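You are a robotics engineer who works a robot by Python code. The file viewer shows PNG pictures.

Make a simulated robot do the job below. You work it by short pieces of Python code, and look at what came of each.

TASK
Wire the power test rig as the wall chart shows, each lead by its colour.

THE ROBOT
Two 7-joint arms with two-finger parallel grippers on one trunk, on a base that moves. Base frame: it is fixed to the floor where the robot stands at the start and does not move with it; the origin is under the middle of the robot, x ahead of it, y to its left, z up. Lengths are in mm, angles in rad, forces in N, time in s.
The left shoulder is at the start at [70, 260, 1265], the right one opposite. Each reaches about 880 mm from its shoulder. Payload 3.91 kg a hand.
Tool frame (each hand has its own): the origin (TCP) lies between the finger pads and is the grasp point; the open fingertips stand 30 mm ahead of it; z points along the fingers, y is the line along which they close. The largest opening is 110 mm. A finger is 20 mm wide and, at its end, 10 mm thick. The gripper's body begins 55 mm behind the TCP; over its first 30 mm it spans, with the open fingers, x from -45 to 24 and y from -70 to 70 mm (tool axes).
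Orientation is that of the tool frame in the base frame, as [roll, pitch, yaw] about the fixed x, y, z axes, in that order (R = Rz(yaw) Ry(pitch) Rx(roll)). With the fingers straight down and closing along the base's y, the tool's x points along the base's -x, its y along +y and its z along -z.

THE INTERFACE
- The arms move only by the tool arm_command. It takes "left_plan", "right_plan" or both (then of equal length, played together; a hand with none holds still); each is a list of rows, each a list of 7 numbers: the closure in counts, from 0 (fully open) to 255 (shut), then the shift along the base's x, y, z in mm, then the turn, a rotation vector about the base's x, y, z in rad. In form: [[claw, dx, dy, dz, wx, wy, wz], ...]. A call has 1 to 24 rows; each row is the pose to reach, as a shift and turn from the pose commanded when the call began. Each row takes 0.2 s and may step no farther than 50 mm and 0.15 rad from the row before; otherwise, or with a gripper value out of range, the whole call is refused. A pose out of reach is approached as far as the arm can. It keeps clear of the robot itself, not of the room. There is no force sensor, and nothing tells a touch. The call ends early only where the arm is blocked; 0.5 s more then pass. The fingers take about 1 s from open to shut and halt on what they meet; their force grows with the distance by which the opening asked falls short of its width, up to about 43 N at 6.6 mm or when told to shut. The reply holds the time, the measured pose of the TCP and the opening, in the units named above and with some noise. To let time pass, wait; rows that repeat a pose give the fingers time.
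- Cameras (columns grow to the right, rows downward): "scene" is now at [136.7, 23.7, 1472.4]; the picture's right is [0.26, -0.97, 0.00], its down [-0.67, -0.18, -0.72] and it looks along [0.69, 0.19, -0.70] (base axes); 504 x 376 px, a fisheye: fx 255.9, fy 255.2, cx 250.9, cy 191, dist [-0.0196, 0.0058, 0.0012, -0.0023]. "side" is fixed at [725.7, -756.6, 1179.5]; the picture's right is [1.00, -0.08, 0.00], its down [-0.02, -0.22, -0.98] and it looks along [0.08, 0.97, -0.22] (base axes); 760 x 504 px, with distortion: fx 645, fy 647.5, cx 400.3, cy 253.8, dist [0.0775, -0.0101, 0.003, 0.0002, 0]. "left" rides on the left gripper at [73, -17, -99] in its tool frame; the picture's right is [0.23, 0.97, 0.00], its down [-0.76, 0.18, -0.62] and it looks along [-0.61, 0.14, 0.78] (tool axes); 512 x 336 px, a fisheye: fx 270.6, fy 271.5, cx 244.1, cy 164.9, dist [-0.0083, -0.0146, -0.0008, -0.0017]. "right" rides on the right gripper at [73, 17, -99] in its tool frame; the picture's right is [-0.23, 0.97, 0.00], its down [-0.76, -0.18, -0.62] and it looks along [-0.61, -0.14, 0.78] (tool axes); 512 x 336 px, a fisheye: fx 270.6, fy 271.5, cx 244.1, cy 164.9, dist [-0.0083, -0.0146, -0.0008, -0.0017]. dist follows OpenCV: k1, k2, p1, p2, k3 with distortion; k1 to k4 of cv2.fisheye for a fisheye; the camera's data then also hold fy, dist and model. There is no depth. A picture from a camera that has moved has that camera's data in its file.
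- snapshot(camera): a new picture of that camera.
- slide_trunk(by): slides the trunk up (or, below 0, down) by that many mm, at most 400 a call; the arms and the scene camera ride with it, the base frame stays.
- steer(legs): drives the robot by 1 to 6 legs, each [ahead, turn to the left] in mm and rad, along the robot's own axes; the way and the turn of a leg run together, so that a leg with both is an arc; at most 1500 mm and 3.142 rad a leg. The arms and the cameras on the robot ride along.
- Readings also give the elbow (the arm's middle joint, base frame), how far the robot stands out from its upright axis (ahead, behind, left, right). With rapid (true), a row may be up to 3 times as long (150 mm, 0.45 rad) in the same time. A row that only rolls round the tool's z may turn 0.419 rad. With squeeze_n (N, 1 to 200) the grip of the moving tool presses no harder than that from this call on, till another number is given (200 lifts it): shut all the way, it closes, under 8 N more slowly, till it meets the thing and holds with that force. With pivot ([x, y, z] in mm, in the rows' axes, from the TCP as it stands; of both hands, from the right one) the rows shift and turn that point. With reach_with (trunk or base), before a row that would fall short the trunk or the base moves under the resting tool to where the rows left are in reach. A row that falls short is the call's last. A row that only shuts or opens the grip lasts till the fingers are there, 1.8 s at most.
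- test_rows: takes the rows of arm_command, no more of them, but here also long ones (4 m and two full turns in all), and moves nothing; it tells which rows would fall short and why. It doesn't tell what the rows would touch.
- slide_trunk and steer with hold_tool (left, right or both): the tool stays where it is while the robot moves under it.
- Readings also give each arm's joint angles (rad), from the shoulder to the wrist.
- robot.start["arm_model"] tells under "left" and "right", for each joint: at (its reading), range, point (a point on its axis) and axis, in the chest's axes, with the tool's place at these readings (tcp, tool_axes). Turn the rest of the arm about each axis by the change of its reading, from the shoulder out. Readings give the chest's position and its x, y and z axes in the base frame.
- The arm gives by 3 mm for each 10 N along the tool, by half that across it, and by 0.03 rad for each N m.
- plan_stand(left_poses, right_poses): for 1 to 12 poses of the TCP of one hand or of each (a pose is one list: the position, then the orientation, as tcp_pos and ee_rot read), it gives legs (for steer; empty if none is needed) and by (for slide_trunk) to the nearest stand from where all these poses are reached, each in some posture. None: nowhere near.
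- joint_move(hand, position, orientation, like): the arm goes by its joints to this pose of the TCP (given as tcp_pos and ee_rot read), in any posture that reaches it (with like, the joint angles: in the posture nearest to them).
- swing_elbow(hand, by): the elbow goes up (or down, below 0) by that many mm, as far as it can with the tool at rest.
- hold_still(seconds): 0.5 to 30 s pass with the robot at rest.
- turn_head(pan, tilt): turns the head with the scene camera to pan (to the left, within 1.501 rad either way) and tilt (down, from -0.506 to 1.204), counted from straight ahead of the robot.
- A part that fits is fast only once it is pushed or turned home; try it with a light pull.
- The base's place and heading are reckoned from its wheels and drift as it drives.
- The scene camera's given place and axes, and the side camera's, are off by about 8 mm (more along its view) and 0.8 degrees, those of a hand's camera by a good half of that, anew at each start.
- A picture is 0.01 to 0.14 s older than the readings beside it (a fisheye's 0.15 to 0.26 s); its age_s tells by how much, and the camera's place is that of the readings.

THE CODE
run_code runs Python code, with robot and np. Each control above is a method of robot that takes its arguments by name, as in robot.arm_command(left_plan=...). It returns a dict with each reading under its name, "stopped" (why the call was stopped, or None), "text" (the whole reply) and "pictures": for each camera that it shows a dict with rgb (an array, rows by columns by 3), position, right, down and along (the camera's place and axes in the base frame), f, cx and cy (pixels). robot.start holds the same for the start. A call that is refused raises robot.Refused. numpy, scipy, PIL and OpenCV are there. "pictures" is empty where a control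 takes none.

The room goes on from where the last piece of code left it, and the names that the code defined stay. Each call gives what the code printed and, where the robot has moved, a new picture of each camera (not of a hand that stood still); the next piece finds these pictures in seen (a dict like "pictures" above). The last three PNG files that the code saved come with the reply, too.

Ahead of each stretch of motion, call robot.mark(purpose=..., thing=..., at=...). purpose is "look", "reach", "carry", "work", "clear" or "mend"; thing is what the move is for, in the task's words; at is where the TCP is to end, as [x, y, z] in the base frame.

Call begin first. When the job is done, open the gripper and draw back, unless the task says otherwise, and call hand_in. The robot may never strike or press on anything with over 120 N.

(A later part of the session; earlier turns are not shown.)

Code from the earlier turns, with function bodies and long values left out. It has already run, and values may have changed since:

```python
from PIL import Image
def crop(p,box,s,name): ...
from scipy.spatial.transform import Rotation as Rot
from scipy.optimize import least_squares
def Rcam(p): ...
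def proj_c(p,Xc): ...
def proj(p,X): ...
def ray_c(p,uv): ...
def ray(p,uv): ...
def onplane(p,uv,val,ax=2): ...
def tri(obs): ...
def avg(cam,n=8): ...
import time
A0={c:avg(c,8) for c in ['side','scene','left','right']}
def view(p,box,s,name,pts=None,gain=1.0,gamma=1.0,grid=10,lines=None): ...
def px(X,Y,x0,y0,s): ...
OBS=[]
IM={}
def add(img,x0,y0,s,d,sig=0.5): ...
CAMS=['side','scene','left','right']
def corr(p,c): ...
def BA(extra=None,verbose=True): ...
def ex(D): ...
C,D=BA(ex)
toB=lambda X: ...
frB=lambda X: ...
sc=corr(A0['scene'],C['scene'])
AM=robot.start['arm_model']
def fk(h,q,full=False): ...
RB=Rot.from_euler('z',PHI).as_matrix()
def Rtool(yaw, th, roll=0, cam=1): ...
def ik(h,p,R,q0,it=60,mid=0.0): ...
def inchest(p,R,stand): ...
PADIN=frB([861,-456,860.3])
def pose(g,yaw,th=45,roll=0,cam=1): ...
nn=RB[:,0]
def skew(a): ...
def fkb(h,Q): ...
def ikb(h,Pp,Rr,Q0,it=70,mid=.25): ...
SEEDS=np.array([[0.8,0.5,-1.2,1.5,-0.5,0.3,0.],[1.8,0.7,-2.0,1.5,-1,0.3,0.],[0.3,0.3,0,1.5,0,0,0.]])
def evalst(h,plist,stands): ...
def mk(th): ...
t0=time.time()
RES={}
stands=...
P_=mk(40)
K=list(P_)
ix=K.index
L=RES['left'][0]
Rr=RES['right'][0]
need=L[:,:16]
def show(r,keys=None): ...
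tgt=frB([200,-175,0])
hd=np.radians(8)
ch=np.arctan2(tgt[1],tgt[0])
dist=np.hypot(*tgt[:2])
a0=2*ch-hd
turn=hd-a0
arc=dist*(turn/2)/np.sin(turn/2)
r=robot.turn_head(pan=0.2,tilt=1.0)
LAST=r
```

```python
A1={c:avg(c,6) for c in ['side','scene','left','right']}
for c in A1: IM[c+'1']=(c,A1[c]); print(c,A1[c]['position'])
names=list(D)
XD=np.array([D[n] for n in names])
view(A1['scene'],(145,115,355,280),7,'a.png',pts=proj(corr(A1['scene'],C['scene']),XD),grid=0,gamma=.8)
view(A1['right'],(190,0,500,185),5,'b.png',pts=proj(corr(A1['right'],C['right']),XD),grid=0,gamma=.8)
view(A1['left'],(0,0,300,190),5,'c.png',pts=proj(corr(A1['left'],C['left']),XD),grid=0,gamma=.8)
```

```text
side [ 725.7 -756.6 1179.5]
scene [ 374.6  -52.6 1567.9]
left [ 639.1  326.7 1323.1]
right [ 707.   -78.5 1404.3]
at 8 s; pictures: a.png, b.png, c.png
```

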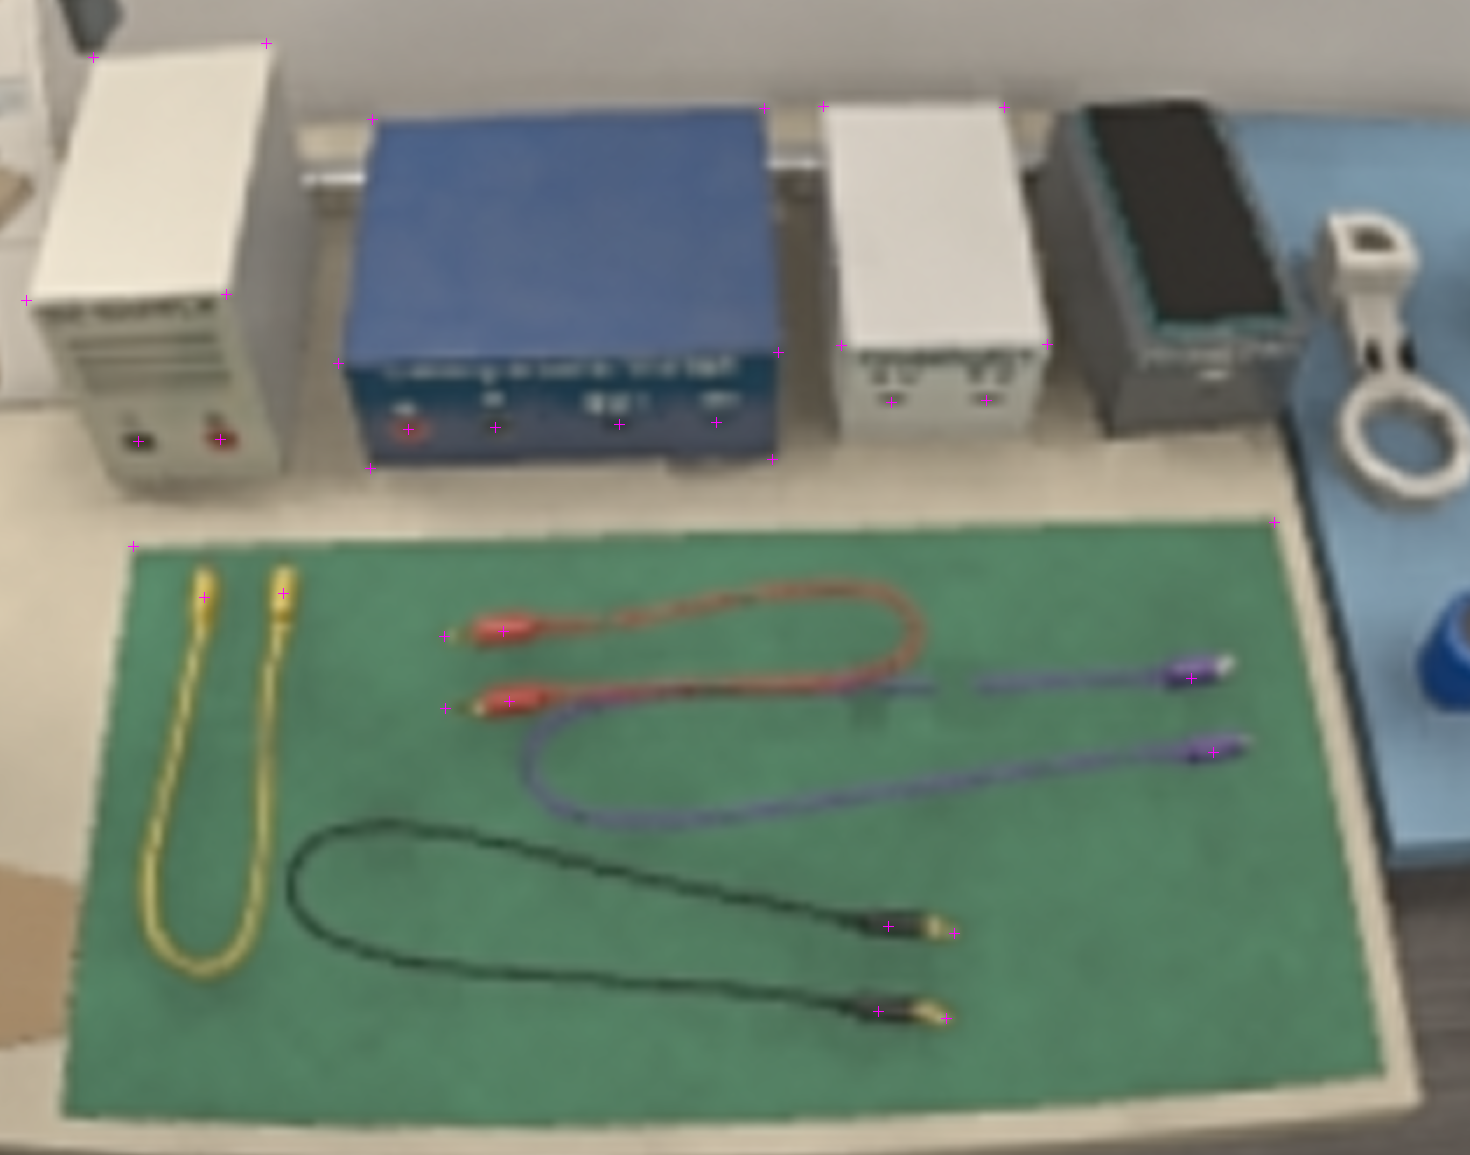

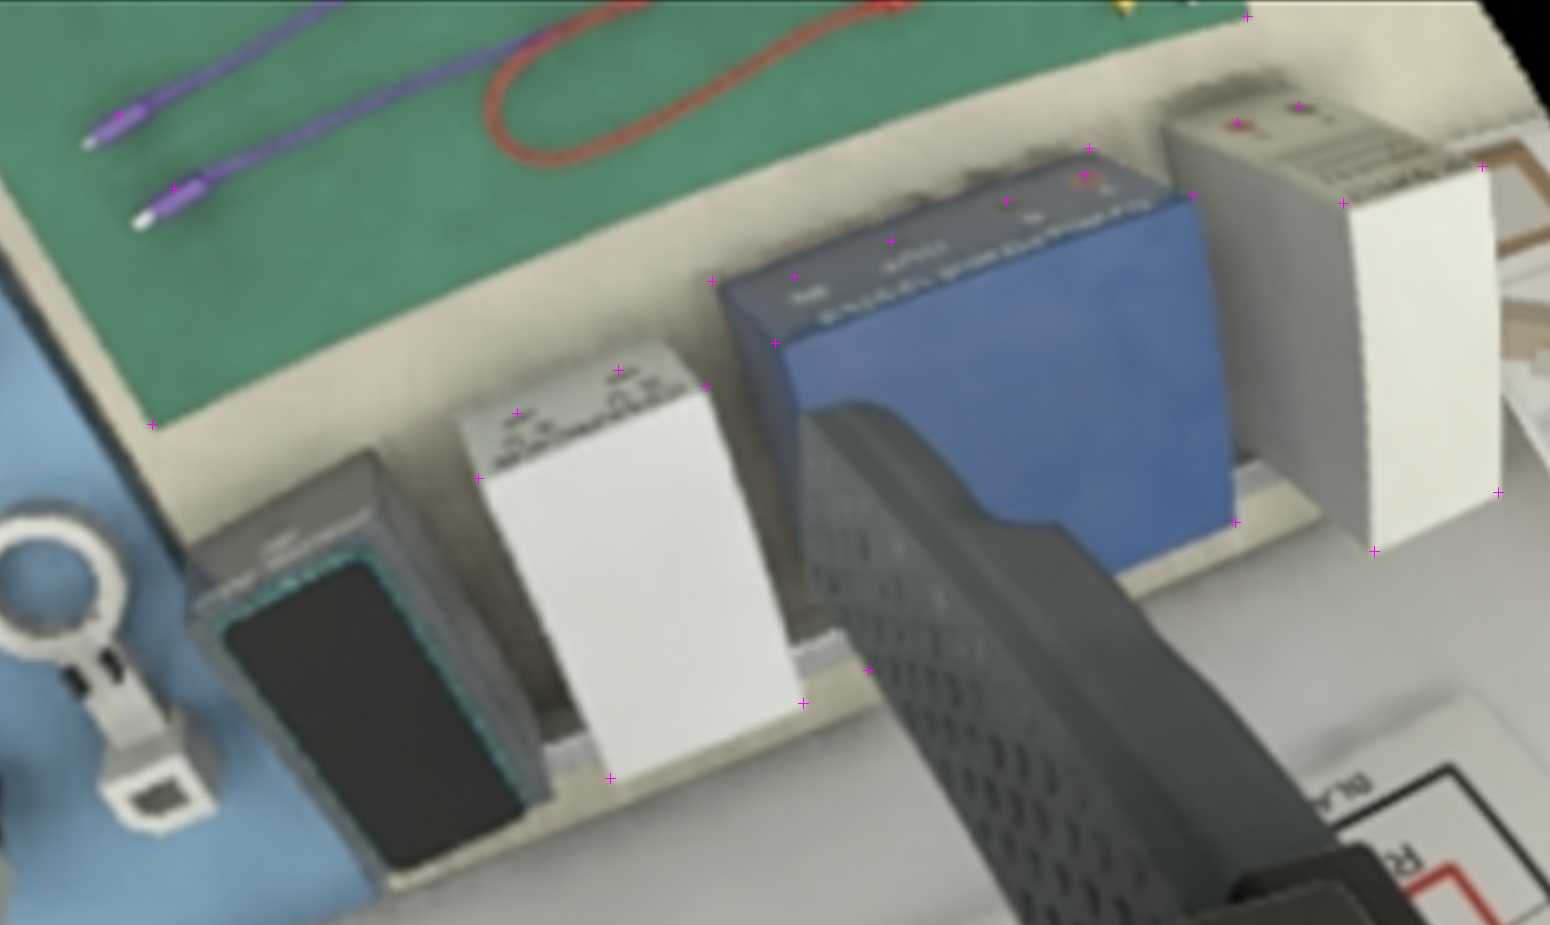

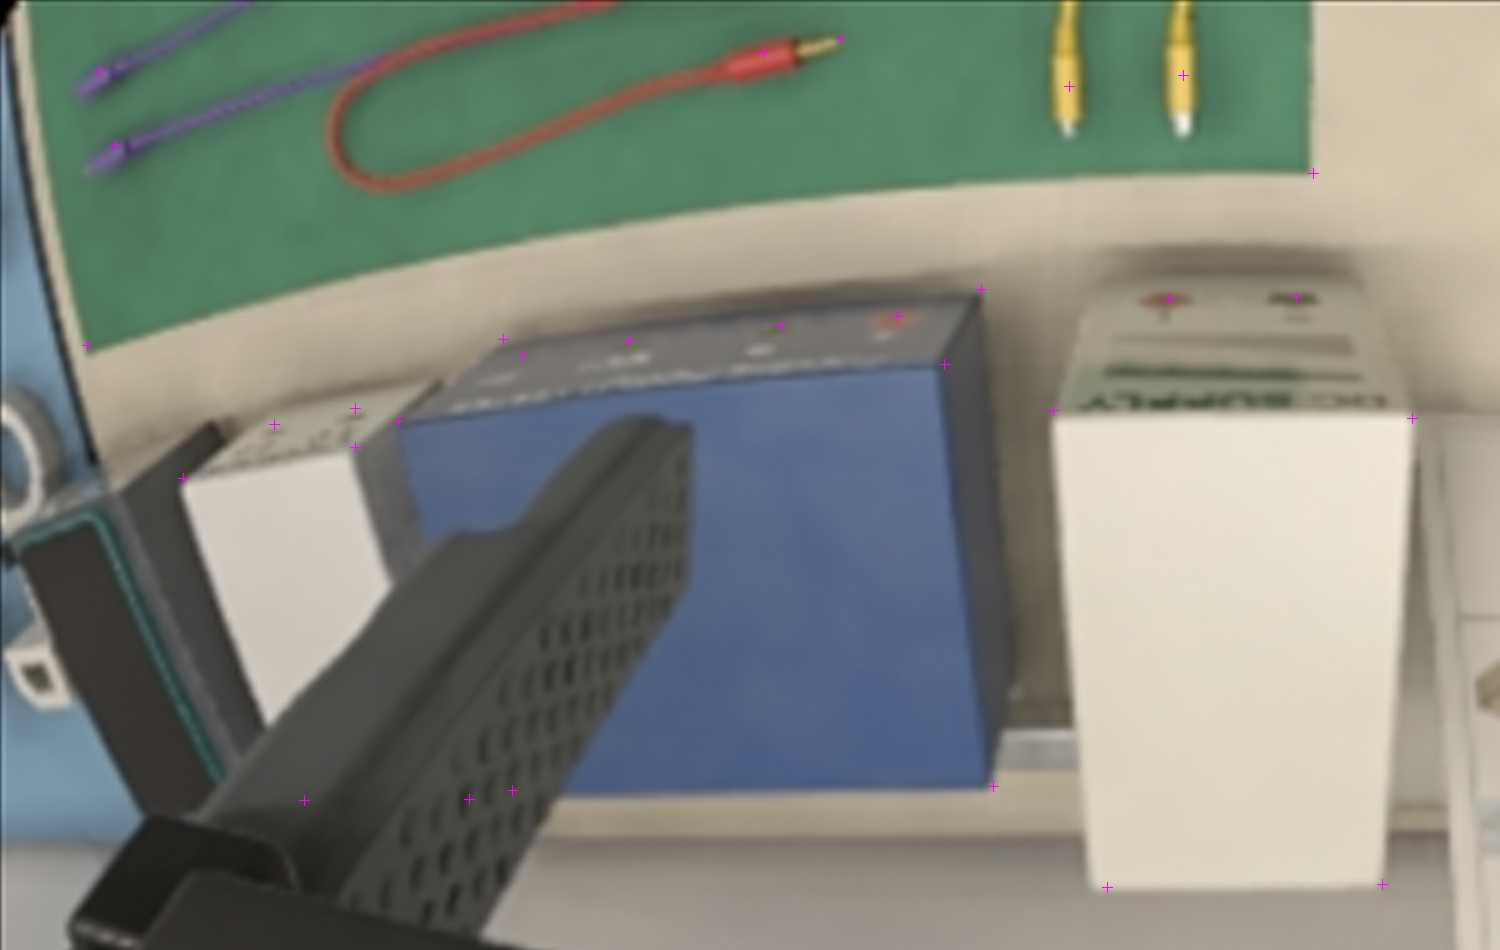

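```python
add('scene1',145,115,7,dict(sFL=(33,303),sFR=(228,291),sBR=(272,45),sBL=(97,58),Sm=(139,440),Sp=(221,438),tFL=(345,362),tFR=(781,346),tBL=(373,122),tBR=(765,104),tbFL=(370,467),tbFR=(775,454),Tp=(409,429),Tm=(496,426),cFL=(843,348),cFR=(1049,341),cBL=(824,106),cBR=(1005,103),V5=(890,398),V9=(986,398),mFL=(133,548),mFR=(1276,519),yA=(205,595),yC=(283,592),r1=(504,629),r2=(512,700),pA=(1191,672),pC=(1213,749),k1=(882,1010),k2=(892,925)))
add('right1',190,0,5,dict(mFR=(157,431),mFL=(1250,18),pC=(118,124),pA=(176,198),tFR=(782,347),tFL=(1194,195),tbFL=(1092,151),tbFR=(716,287),tBL=(1237,523),sFR=(1349,208),sFL=(1487,166),sBR=(1374,553),sBL=(1502,495),Sm=(1303,108),Sp=(1240,126),Tp=(1087,180),cFR=(484,483),cFL=(706,389),cBR=(614,785),cBL=(803,704),V5=(621,375),V9=(521,417)))
add('left1',0,0,5,dict(mFL=(1309,173),mFR=(88,355),yA=(1181,78),yC=(1067,86),r1=(761,59),r1t=(843,41),Sp=(1166,301),Sm=(1293,300),Tp=(894,321),tbFL=(982,294),tFL=(942,365),tFR=(399,429),tBL=(991,787),sFR=(1054,419),sFL=(1413,415),sBR=(1092,890),sBL=(1383,887),cFR=(184,486),cFL=(353,452),pA=(107,157),pC=(95,84)))
def imcam(im,C,dr=None,e=None):
    c,p=IM[im]; q=corr(p,C[c]+(0 if e is None else e))
    if dr is not None and im.endswith('0') and im[:-1] in CAMS:
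        Rz=Rot.from_euler('z',dr[2]).as_matrix(); q['position']=Rz@q['position']+[dr[0],dr[1],0]
        for k in('right','down','along'): q[k]=Rz@q[k]
    return q
def BA(extra=None,verbose=True):
    global C,D,DR,EE,COV
    from collections import Counter
    cnt=Counter(o[1] for o in OBS); names=sorted(n for n in cnt if cnt[n]>=2)
    X0=np.array([D[n] if n in D else tri([(corr(IM[o[0]][1],C[IM[o[0]][0]]),o[2]) for o in OBS if o[1]==n])[0] for n in names])
    idx={n:i for i,n in enumerate(names)}
    ims=sorted({o[0] for o in OBS}); mv=[im for im in ims if IM[im][0]!='side']; n0=27+6*len(mv)
    G={im:[o for o in OBS if o[0]==im and o[1] in idx] for im in ims}
    GI={im:(np.array([idx[o[1]] for o in g]),np.array([o[2] for o in g]),np.array([o[3] for o in g])[:,None]) for im,g in G.items() if g}
    def f(x,full=False):
        Cc={c:x[6*i:6*i+6] for i,c in enumerate(CAMS)}; dr=x[24:27]; E={im:x[27+6*i:33+6*i] for i,im in enumerate(mv)}; X=x[n0:].reshape(-1,3); res=[]; info=[]
        for im,(ii,uv,sg) in GI.items():
            q=imcam(im if IM[im][0]!='side' else 'side1',Cc,dr,E.get(im))
            e=proj(q,X[ii])-uv; res.append((e/sg).ravel())
            if full: info+=[(im,o[1],ee) for o,ee in zip(G[im],e)]
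        for c in CAMS:
            k=1 if c in('side','scene') else .55
            res.append(Cc[c]/np.array([5*k,5*k,8*k,.009*k,.009*k,.009*k]))
        res.append(dr/[3,3,.005])
        for im in mv: res.append(E[im]/np.array([.5,.5,.5,.0015,.0015,.0015]))
        Dd={n:X[i] for n,i in idx.items()}
        if extra: res.append(np.array(extra(Dd,Cc)))
        if full: return Cc,Dd,dr,E,info
        return np.concatenate(res)
    x0=np.r_[np.concatenate([C[c] for c in CAMS]),np.zeros(3+6*len(mv)),X0.ravel()]
    s=least_squares(f,x0,x_scale='jac',loss='soft_l1',f_scale=2,max_nfev=15,ftol=1e-5)
    C,D,DR,EE,info=f(s.x,True); COV=np.linalg.inv(s.jac.T@s.jac)
    if verbose:
        sg=np.sqrt(np.diag(COV))
        for i,c in enumerate(CAMS): print(c,C[c][:3],np.degrees(C[c][3:]),'+-',sg[6*i:6*i+3],np.degrees(sg[6*i+3:6*i+6]))
        print('drift',DR[:2],np.degrees(DR[2]),'rms',np.sqrt(np.mean([e@e for _,_,e in info])),[(a,b,e.round(1)) for a,b,e in info if np.linalg.norm(e)>1.2])
def ex(D,C):
    r=[(D['mFL'][2]-D['mFR'][2])/.3]
    for b in 'stc':
        z=[D[b+k][2] for k in('FL','FR','BL','BR')]; r+=list((z-np.mean(z))/.7)
    z=np.array([D[k][2] for k in ['Sm','Sp','Tp','Tm','OUT','TIN','V5','V9']]); r+=list((z-z.mean())/.3)
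    return r
t0=time.time(); BA(ex); print(time.time()-t0)
for n in D: print(n,toB(D[n]),end='; ')
```

```text
side [ 2.26 -3.01 -2.32] [ 0.23 -0.17 -0.13] +- [3.16 3.19 4.54] [0.11 0.17 0.15]
scene [ 1.15 -0.54 -5.22] [ 0.07  0.68 -0.39] +- [3.27 3.2  3.29] [0.21 0.22 0.16]
left [ 2.11 -1.84  0.32] [0.14 0.12 0.15] +- [2.47 2.17 2.77] [0.2  0.18 0.15]
right [-0.62  0.88  3.32] [-0.04 -0.16  0.23] +- [2.16 2.06 2.77] [0.16 0.18 0.16]
drift [ 1.47 -1.5 ] 0.1303403063471693 rms 0.42702441666586133 [('right0', 'sBR', array([-2. ,  1.4]))]
1.762439250946045
OUT [ 850.62 -157.63  860.15]; Sm [847.38  88.36 860.14]; Sp [847.47  44.28 860.13]; TIN [ 850.56 -205.93  860.09]; Tm [850.28 -96.67 860.08]; Tp [850.39 -52.86 860.08]; V5 [ 861.68 -294.1   860.06]; V9 [ 862.1  -341.91  860.1 ]; cBL [1031.05 -268.78  902.33]; cBR [1032.   -366.88  902.46]; cFL [ 863.13 -267.24  902.3 ]; cFR [ 864.33 -366.98  901.78]; k1 [ 557.65 -268.99  827.79]; k1t [ 552.71 -298.25  829.83]; k2 [ 597.37 -275.91  828.22]; k2t [ 592.47 -304.72  829.83]; mFL [809.17  95.82 820.87]; mFR [ 810.9  -494.88  820.89]; pA [ 716.01 -432.06  831.4 ]; pC [ 676.67 -437.37  829.55]; r1 [ 751.41 -101.65  829.52]; r1t [749.42 -72.06 828.12]; r2 [ 712.55 -106.6   830.23]; r2t [710.28 -75.46 828.27]; sBL [1017.19  116.98  972.67]; sBR [1016.93   18.72  972.58]; sFL [847.95 114.86 972.73]; sFR [847.91  16.89 972.19]; tBL [1018.99  -26.15  912.26]; tBR [1020.24 -235.11  912.31]; tFL [851.36 -26.42 912.15]; tFR [ 853.19 -234.6   912.28]; tbFL [851.86 -27.32 825.39]; tbFR [ 853.57 -234.97  823.98]; yA [771.07  49.59 832.27]; yC [773.69   9.54 830.26];
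at 8 s; pictures: none, as the robot has not moved
```

```python
from scipy.interpolate import PchipInterpolator
def meas(r,h): return np.array(r[h+'_tcp_pos'],float),Rot.from_euler('xyz',r[h+'_ee_rot']).as_matrix()
CMD={h:list(meas(LAST,h))+[110.] for h in AM}
claw=lambda w:int(round(np.clip(255*(1-w/110),0,255)))
def samples(h,wps,v=40,w=.12,n=None,ease=True):
    p0,R0,w0=CMD[h]; P_=[p0]; V=[np.zeros(3)]; W=[w0]; s=[0.]; Rp=R0
    for p,R,wd in wps:
        p=P_[-1] if p is None else np.array(p,float); R=Rp if R is None else R; wd=W[-1] if wd is None else wd
        s.append(s[-1]+max(np.linalg.norm(p-P_[-1])/v,Rot.from_matrix(R@Rp.T).magnitude()/w,.05))
        P_.append(p); V.append(Rot.from_matrix(R@R0.T).as_rotvec()); W.append(wd); Rp=R
    s=np.array(s); Y=np.c_[P_,V,W]
    F=PchipInterpolator(s,Y) if len(s)>2 else (lambda t:Y[0]+np.outer(t/s[-1],Y[1]-Y[0]))
    n=n or int(np.ceil(s[-1]+(1.5 if ease and s[-1]>1.5 else 0)))
    vel=np.ones(n)
    if ease and n>=4: vel[0]=.55; vel[-1]=.35; vel[-2]=.75
    t=np.cumsum(vel)/vel.sum()*s[-1]; Z=F(t)
    return [(z[:3],Rot.from_rotvec(z[3:6]).as_matrix()@R0,z[6]) for z in Z]
def torows(h,S,base=None):
    p0,R0,_=base or CMD[h]
    return [[claw(wd)]+[float(a) for a in np.r_[p-p0,Rot.from_matrix(R@R0.T).as_rotvec()]] for p,R,wd in S]
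HIST=[]
def play(SS,quiet=False,**kw):
    global LAST
    n=len(next(iter(SS.values())))
    for i in range(0,n,24):
        r=robot.arm_command(**{h+'_plan':torows(h,S[i:i+24]) for h,S in SS.items()},**kw); LAST=r
        for h,S in SS.items(): CMD[h]=list(S[i:i+24][-1])
        if r['stopped']: print('STOPPED',r['stopped']); show(r); break
    for h in SS:
        p,R=meas(r,h); HIST.append((h,r['t'],CMD[h][0].copy(),p,R,r[h+'_gripper_width']))
        if not quiet: print(h,'t',r['t'],'tcpB',toB(p),'err',toB(p-CMD[h][0]),'deg',np.degrees(toB(Rot.from_matrix(R@CMD[h][1].T).as_rotvec())),'w',r[h+'_gripper_width'],'q',r[h+'_joint angles'],'chest z',r['chest position'][2])
    return r
def go(h,wps,v=40,w=.12,n=None,ease=True,**kw): return play({h:samples(h,wps,v,w,n,ease)},**kw)
def test(h,wps,v=40,w=.12):
    S=samples(h,wps,v,w); k=int(np.ceil(len(S)/24)); S=S[::-1][::k][::-1]
    r=robot.test_rows(**{h+'_plan':torows(h,S)}); print(len(S),r['text']); return r
def dirB(yaw): return RB@np.array([np.cos(np.radians(yaw)),np.sin(np.radians(yaw)),0])
UP=np.array([0,0,1.])
R_r2=Rtool(94,35); g=D['r2'].copy(); pre=g-23*R_r2[:,2]+60*UP-15*dirB(94)
print(toB(CMD['left'][0]),toB(pre))
test('left',[(pre,R_r2,30),(pre-60*UP+15*dirB(94),None,None)])
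Rs=Rtool(0,35)
test('left',[(pre,R_r2,30),(D['Sp']-60*nn-23*Rs[:,2],Rs,None),(D['Sp']-20*nn-23*Rs[:,2],Rs,None)]);
```

```text
[ 790.32   61.76 1225.2 ] [ 714.52 -134.72  909.07]
15 every row is in reach
14 every row is in reach
at 8 s; pictures: scene, side
```

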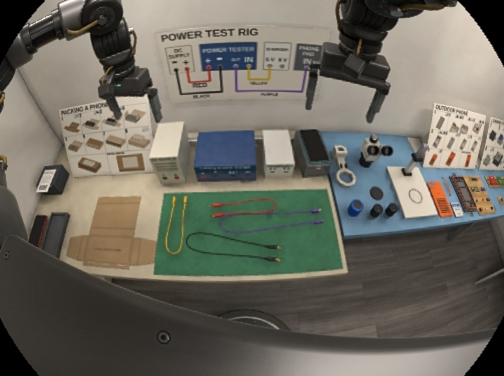

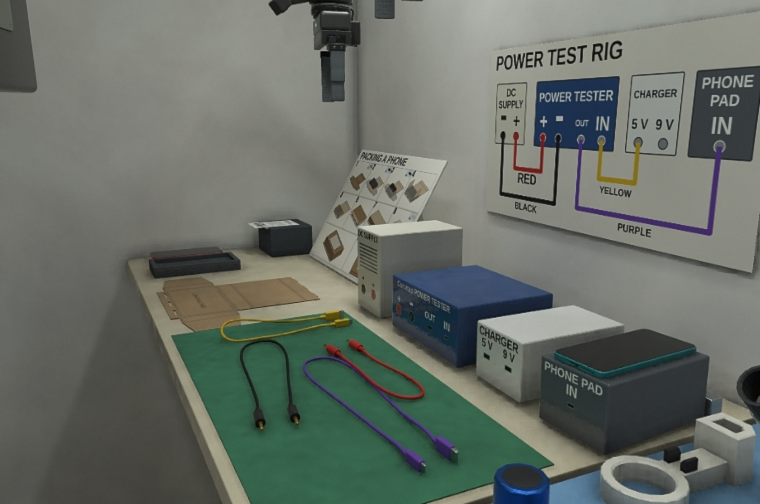

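```python
robot.mark(purpose='reach',thing='red lead, first plug',at=(g-23*R_r2[:,2]).tolist())
r=go('left',[(pre,R_r2,30)]); show(r); print(r['pictures'].keys())
```

```text
left t 11.8 tcpB [ 714.73 -135.39  908.2 ] err [ 0.21 -0.67 -0.87] deg [ 0.06  0.08 -0.01] w 30.1 q [1.398, -0.251, -2.522, 1.037, -1.314, 0.34, 1.607] chest z 1378.9
t: 11.8
left_tcp_pos: [712.9, 144.7, 908.2]
left_ee_rot: [-3.14, -0.612, 2.027]
left_gripper_width: 30.1
left_joint angles: [1.398, -0.251, -2.522, 1.037, -1.314, 0.34, 1.607]
left_elbow: [647.0, 121.5, 1291.9]
right_tcp_pos: [781.1, -85.4, 1305.1]
right_ee_rot: [-3.141, -0.002, -2.99]
right_gripper_width: 109.9
right_joint angles: [2.47, -0.016, -2.449, 1.686, -0.595, 0.805, -3.012]
right_elbow: [609.8, -267.5, 1658.7]
left joints allow a turn about the tool's z of: [4.538, -1.396]
trunk travel left (down, up): [-890.0, 50.0]
robot x, y, heading: [252.7, -86.4, 0.154]
stands out: [573.0, 284.0, 329.0, 328.0]
chest position: [254.6, -86.4, 1378.9]
chest axes: [[0.9885, 0.1511, -0.0001], [-0.1511, 0.9885, 0.0001], [0.0001, -0.0001, 1.0]]
head pan, tilt: [0.202, 1.0]
dict_keys([])
at 12 s; pictures: scene, left, side
```

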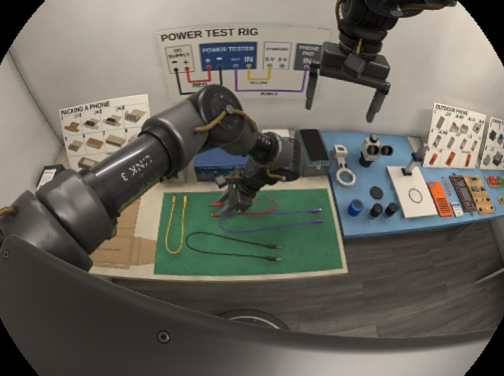

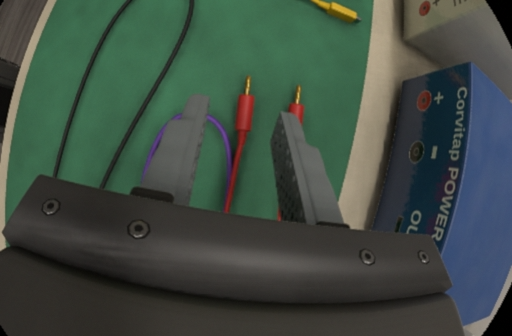

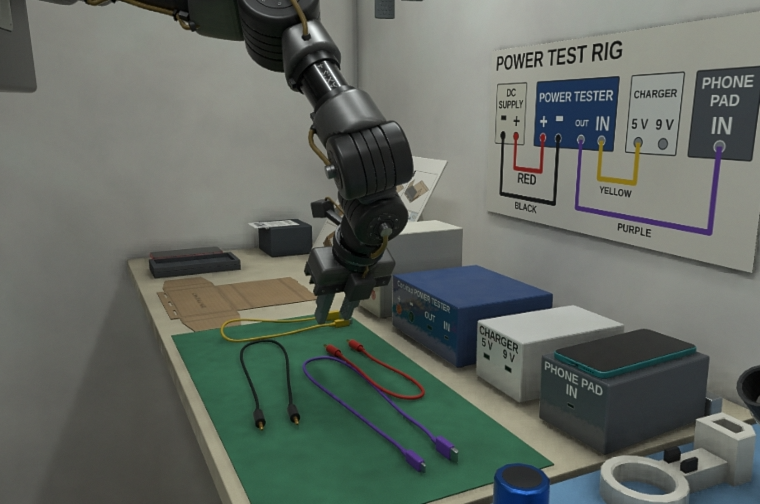

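```python
def shot(tag,cams=('left','side'),n=10):
    out=[]
    for c in cams:
        p=avg(c,n if c in AM else 4)
        if c in AM: p['tcp']=meas(LAST,c); p['cmd']=list(CMD[c]); p['w']=LAST[c+'_gripper_width']
        IM[c+tag]=(c,p); out.append(p)
    return out
def cam(im): return imcam(im if IM[im][0]!='side' else 'side1',C,DR,EE.get(im))
L2,S2=shot('2')
def camintool(p):
    t,R=p['tcp']; return R.T@(p['position']-t),R.T@Rcam(p)
print(camintool(L2))
for k,r_ in (('left0',robot.start),):
    t,R=meas(r_,'left'); print(R.T@(IM[k][1]['position']-t)); print(R.T@Rcam(IM[k][1]))
names=list(D); XD=np.array([D[n] for n in names])
t,R=L2['tcp']; F=np.array([[x,y,30] for x in(-10,10) for y in(-15,15)])@R.T+t
view(L2,(170,60,340,200),8,'a.png',pts=proj(cam('left2'),np.r_[XD,F]),grid=0,gamma=.8)
view(L2,(300,0,512,240),5,'b.png',pts=proj(cam('left2'),XD),grid=0,gamma=.7)
view(S2,(295,270,385,365),12,'c.png',pts=proj(cam('side2'),np.r_[XD,F]),grid=0,gamma=.7)
```

```text
(array([  73.25,  -16.32, -100.42]), array([[ 0.23, -0.76, -0.61],
       [ 0.97,  0.18,  0.14],
       [ 0.  , -0.62,  0.78]]))
[ 71.99 -17.98 -97.44]
[[ 0.23 -0.76 -0.61]
 [ 0.97  0.18  0.14]
 [ 0.   -0.62  0.78]]
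at 12 s; pictures: a.png, b.png, c.png
```

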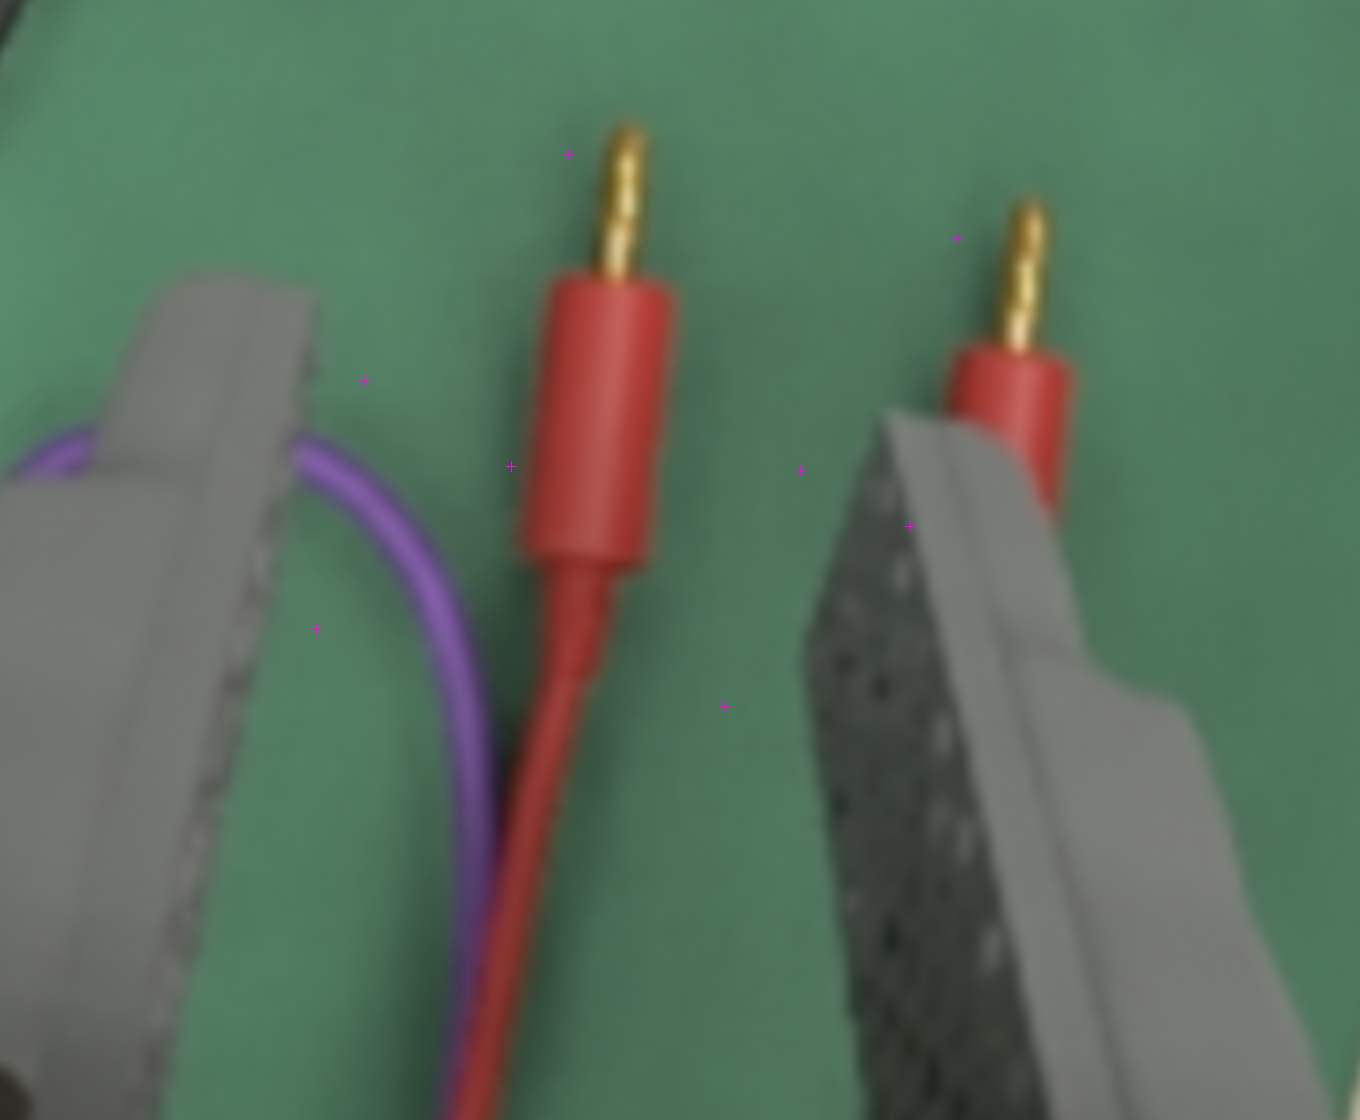

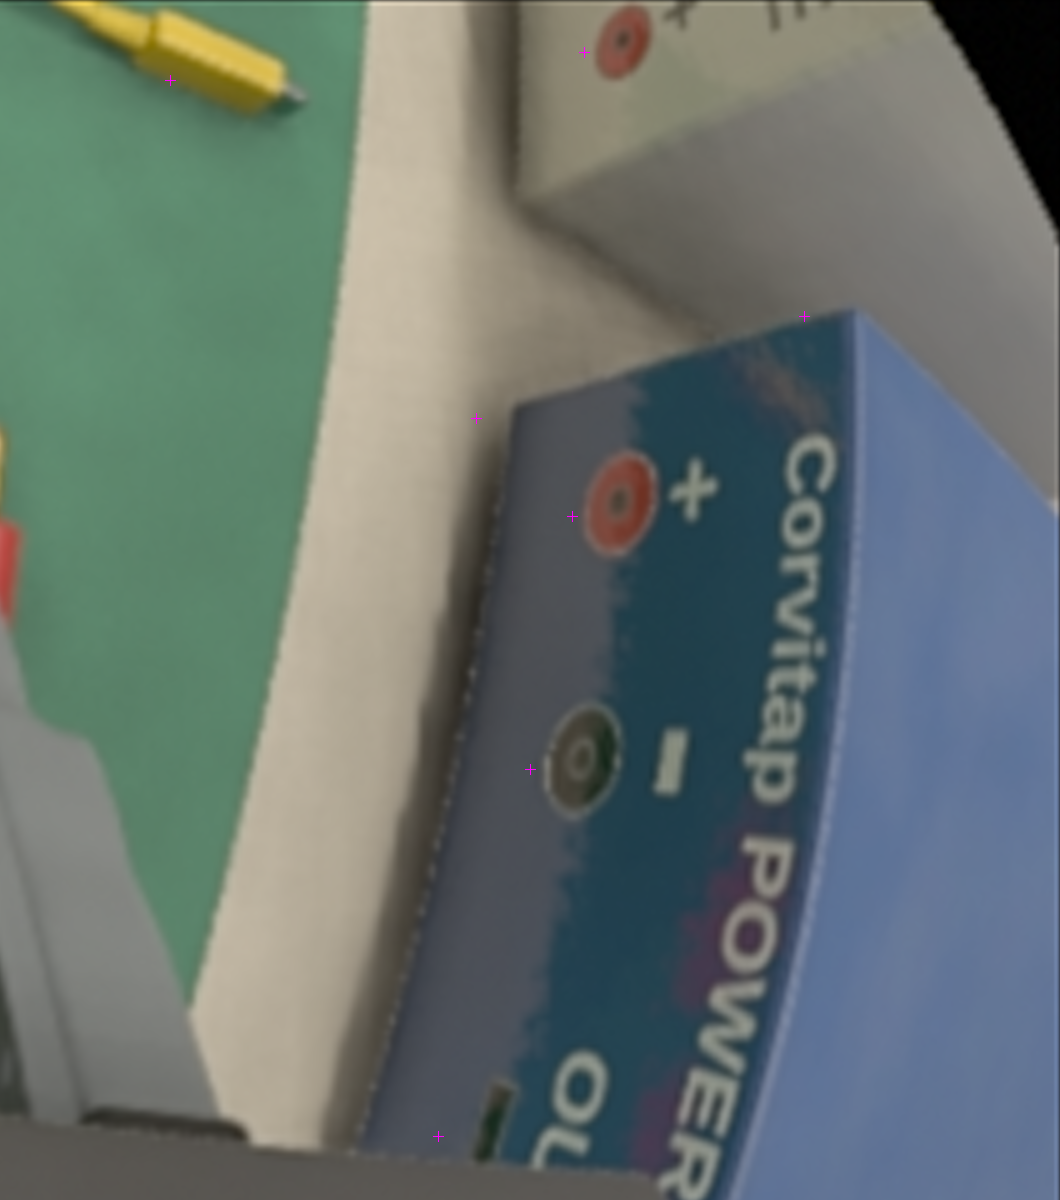

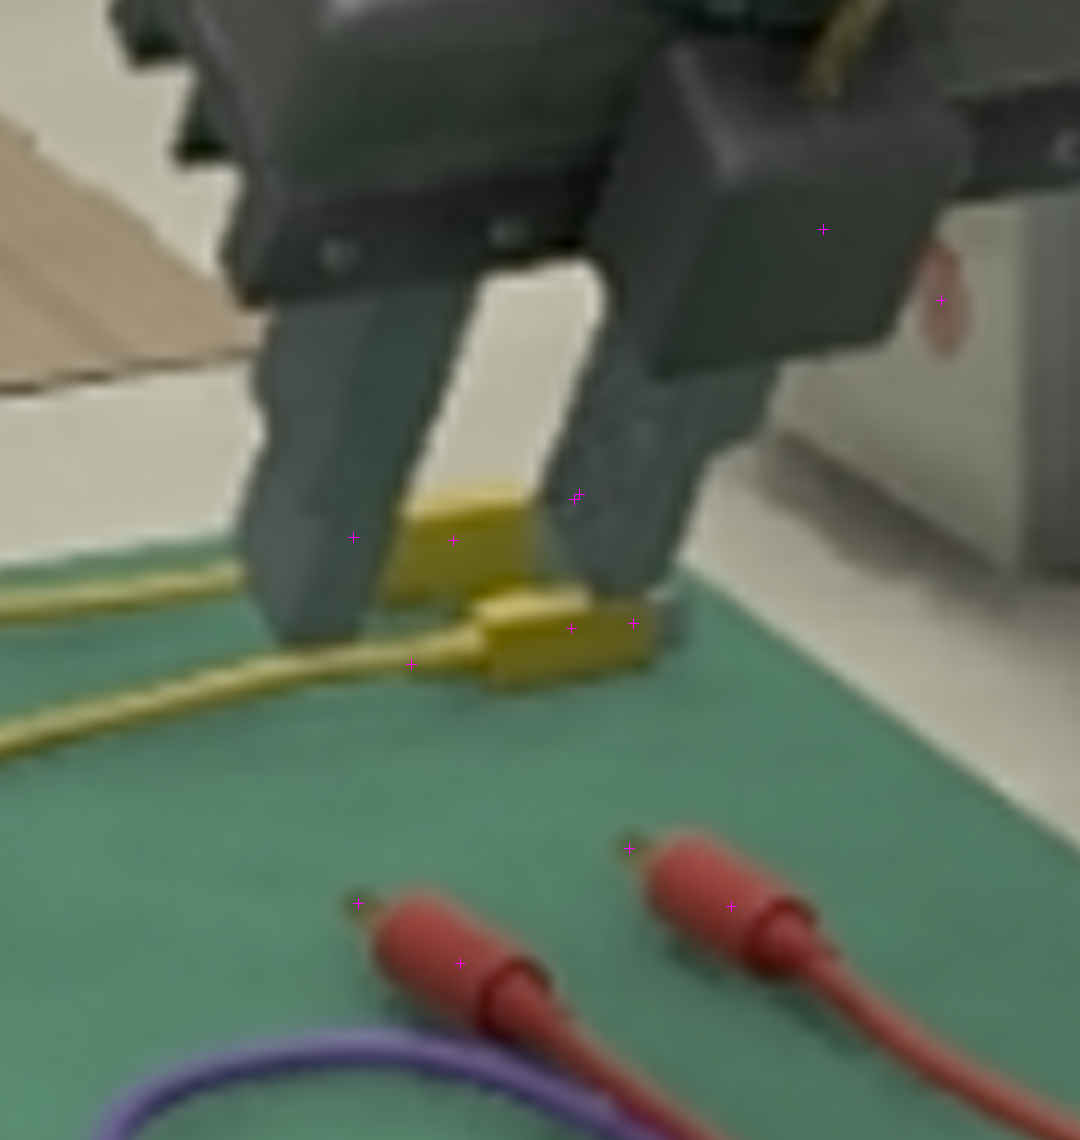

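```python
print([q['age_s'] for q in L2['all']])
LAST=robot.hold_still(seconds=0.5); show(LAST,['t:','left_tcp','left_ee','left_gr'])
L2,S2=shot('2'); print(camintool(L2))
t,R=L2['tcp']; F=np.array([[x,y,30] for x in(-10,10) for y in(-15,15)])@R.T+t
view(L2,(170,60,340,200),8,'a.png',pts=proj(cam('left2'),np.r_[XD,F]),grid=0,gamma=.8)
view(L2,(300,0,512,240),5,'b.png',pts=proj(cam('left2'),XD),grid=0,gamma=.7)
view(S2,(295,270,385,365),12,'c.png',pts=proj(cam('side2'),np.r_[XD,F]),grid=0,gamma=.7)
```

```text
[0.203, 0.203, 0.203, 0.203, 0.203, 0.203, 0.203, 0.203, 0.203, 0.203]
t: 12.3
left_tcp_pos: [712.9, 144.7, 908.2]
left_ee_rot: [-3.14, -0.612, 2.027]
left_gripper_width: 30.1
right_ee_rot: [-3.141, -0.002, -2.99]
stands out: [573.0, 284.0, 329.0, 328.0]
head pan, tilt: [0.202, 1.0]
(array([  73.2 ,  -16.32, -100.34]), array([[ 0.23, -0.76, -0.61],
       [ 0.97,  0.18,  0.14],
       [ 0.  , -0.62,  0.78]]))
at 12 s; pictures: scene, side, a.png, b.png, c.png
```

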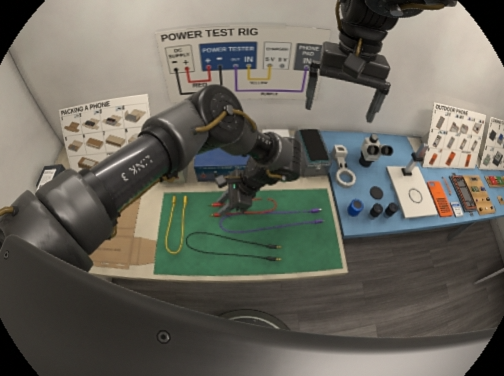

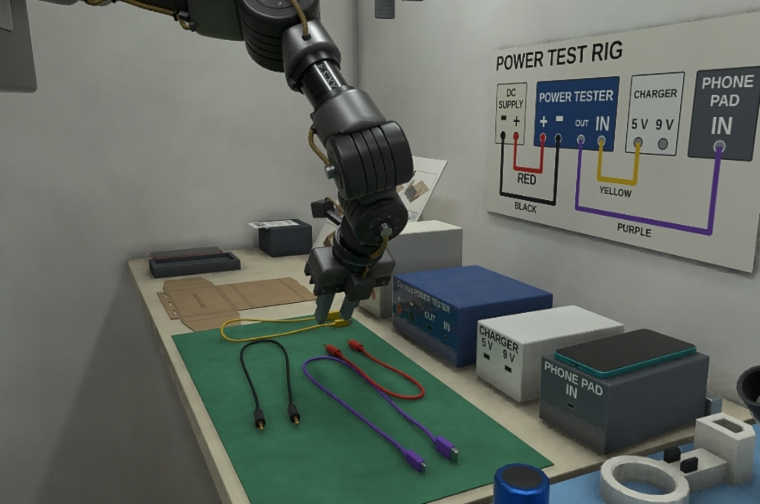

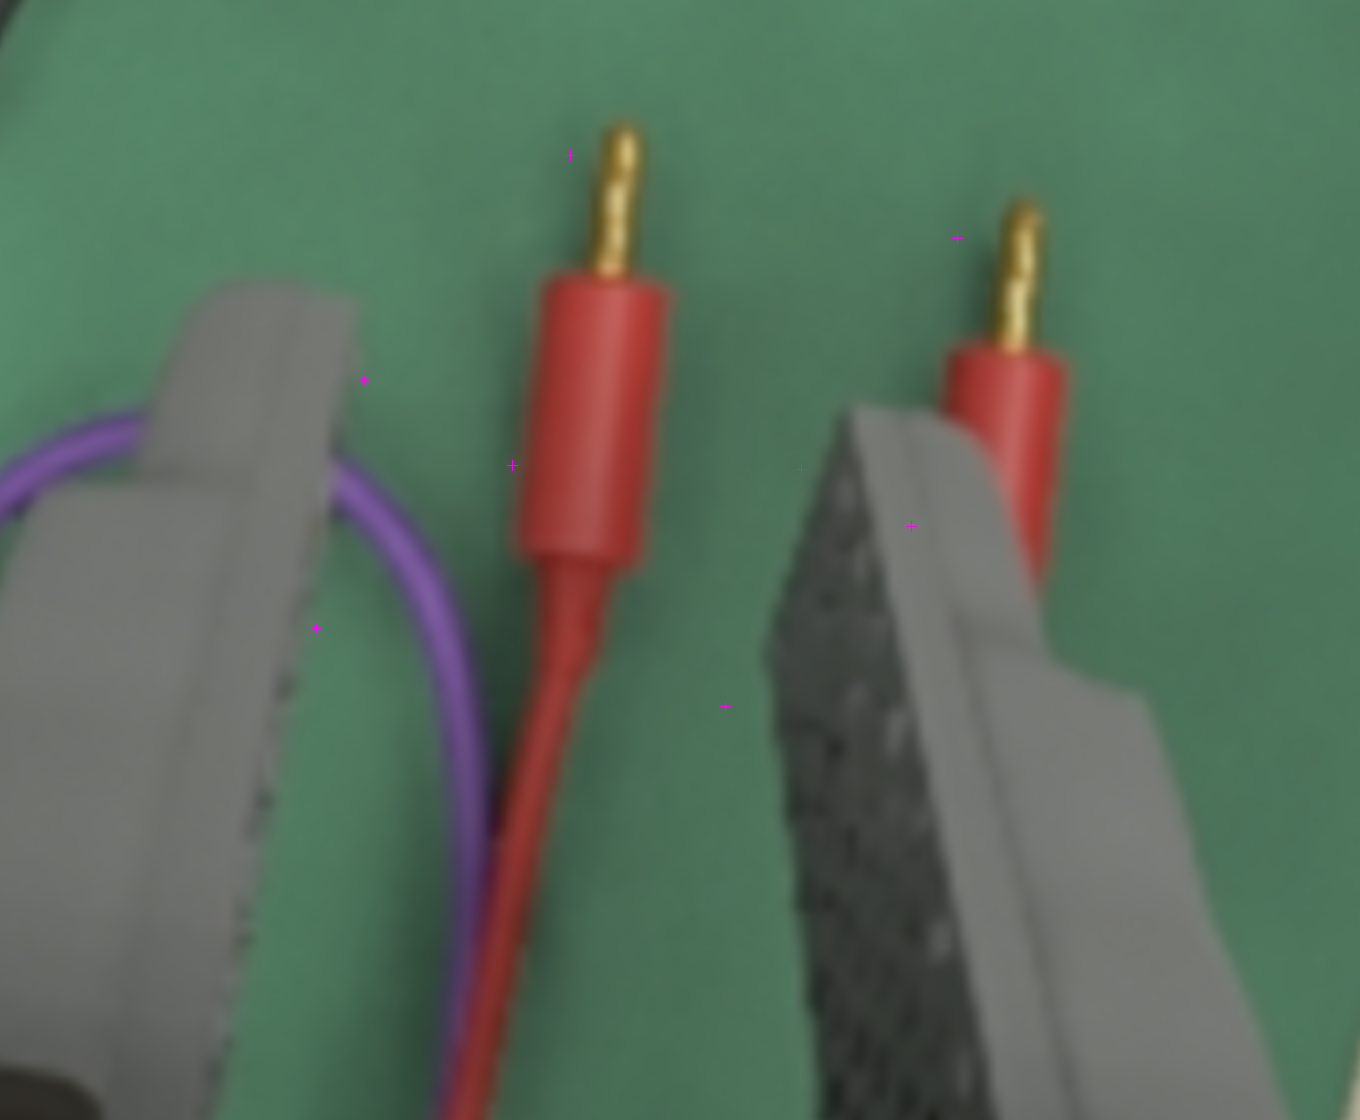

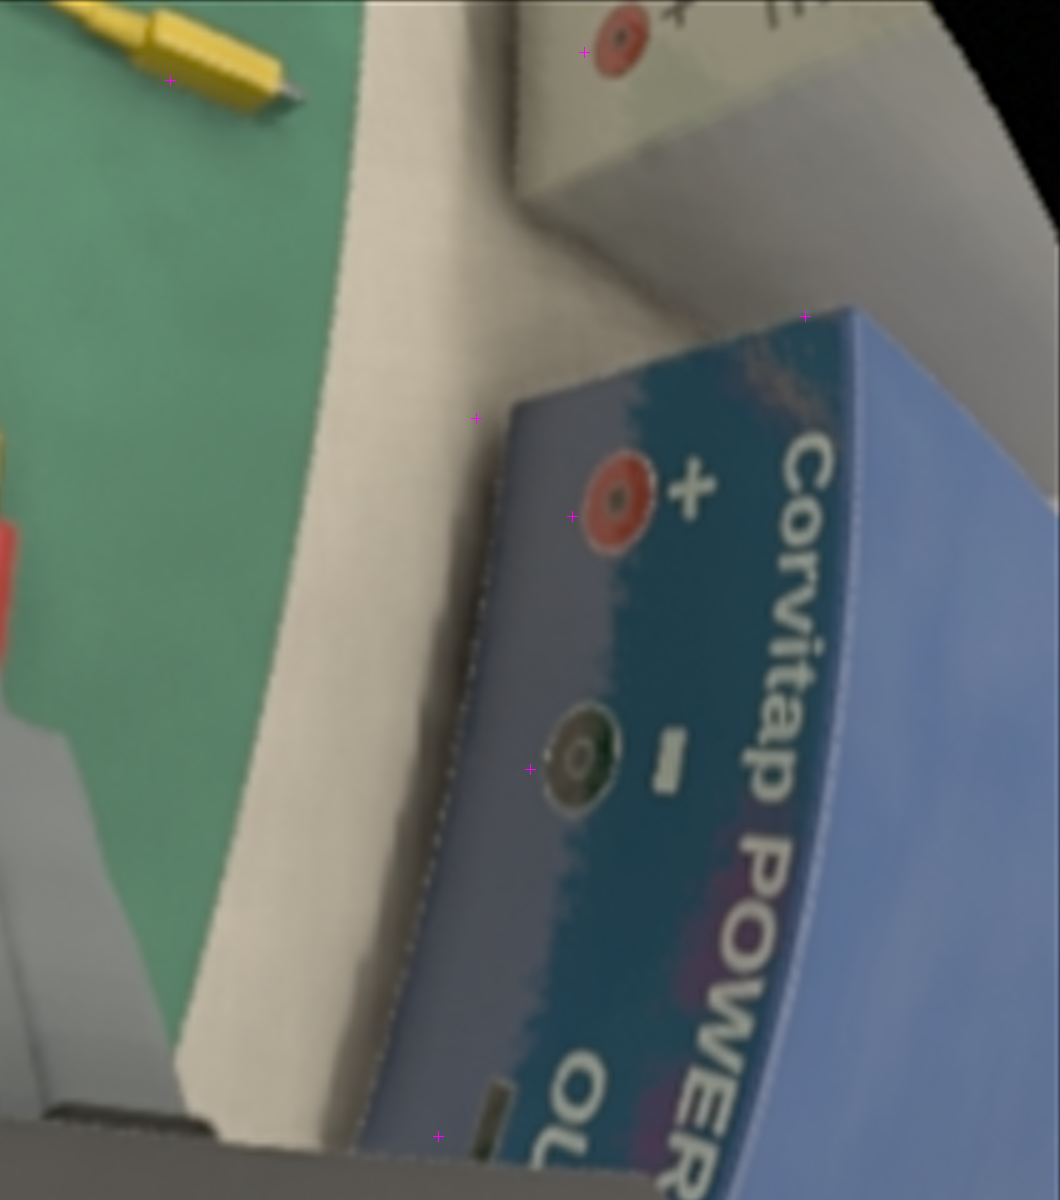

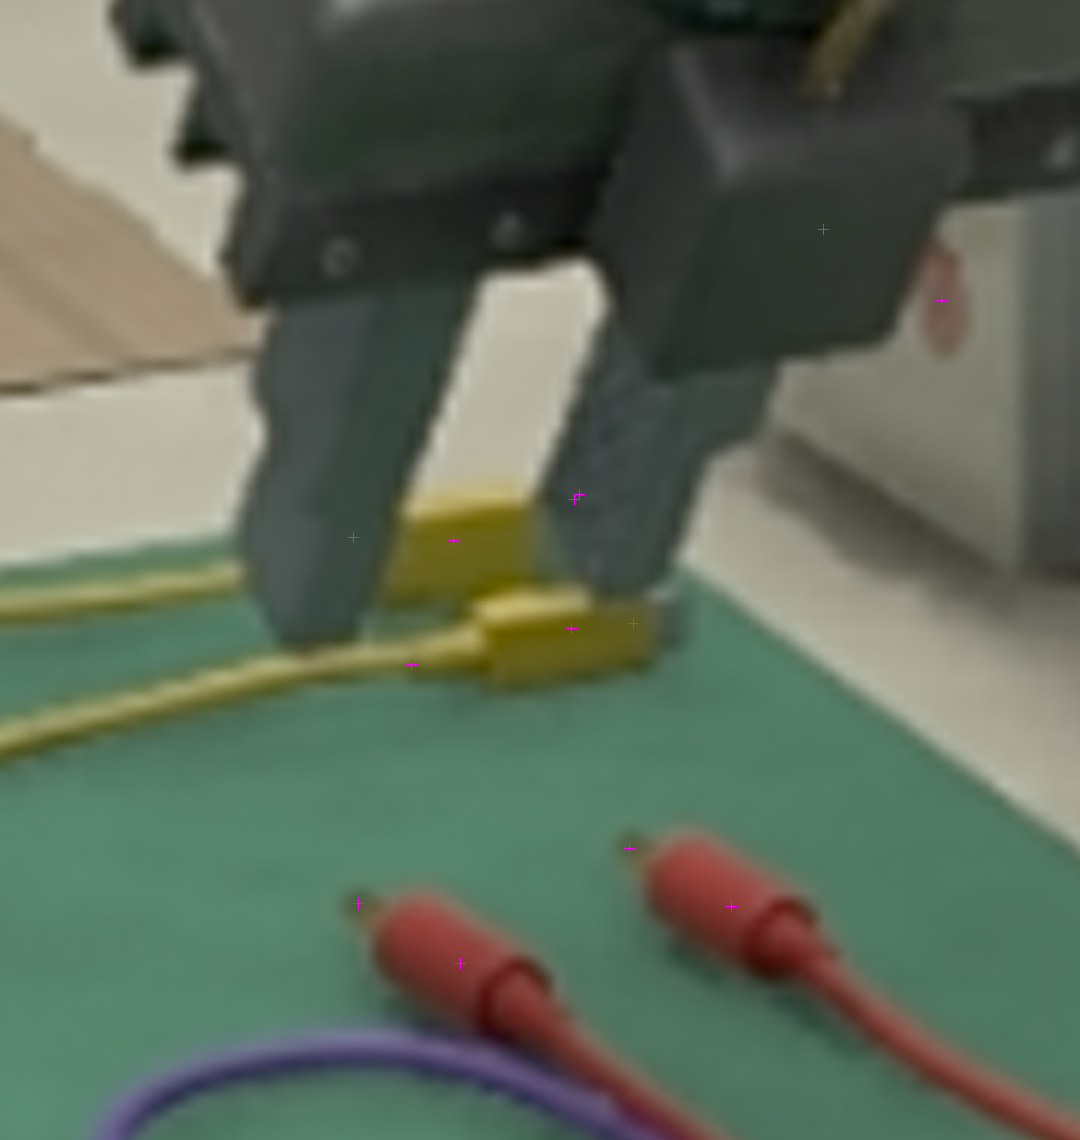

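```python
np.set_printoptions(precision=4)
t,R=meas(robot.start,'left'); print(R.T@Rcam(IM['left0'][1])); print(camintool(L2)[1])
t,R=meas(robot.start,'right'); print(R.T@Rcam(IM['right0'][1]))
np.set_printoptions(precision=2)
def sheet(ims,name,cols=2):
    w=max(i.width for i in ims); h=max(i.height for i in ims); rows=(len(ims)+cols-1)//cols
    o=Image.new('RGB',(w*cols,h*rows))
    for k,i in enumerate(ims): o.paste(i,((k%cols)*w,(k//cols)*h))
    o.save(name)
sheet([view(A0['left'],(110,70,160,130),10,None,gamma=.6),view(A0['left'],(315,115,365,175),10,None,gamma=.6),view(A1['left'],(315,115,365,175),10,None,gamma=.6),
       view(A0['right'],(335,70,385,130),10,None,gamma=.6),view(A0['right'],(115,115,165,175),10,None,gamma=.6),view(A1['right'],(115,115,165,175),10,None,gamma=.6)],'a.png',3)
```

```text
[[ 0.2284 -0.7609 -0.6074]
 [ 0.9736  0.1792  0.1416]
 [ 0.0012 -0.6237  0.7817]]
[[ 0.2268 -0.7624 -0.606 ]
 [ 0.9739  0.1786  0.1397]
 [ 0.0017 -0.6219  0.7831]]
[[-0.2277 -0.7615 -0.6068]
 [ 0.9737 -0.1771 -0.1431]
 [ 0.0015 -0.6234  0.7819]]
at 12 s; pictures: a.png
```

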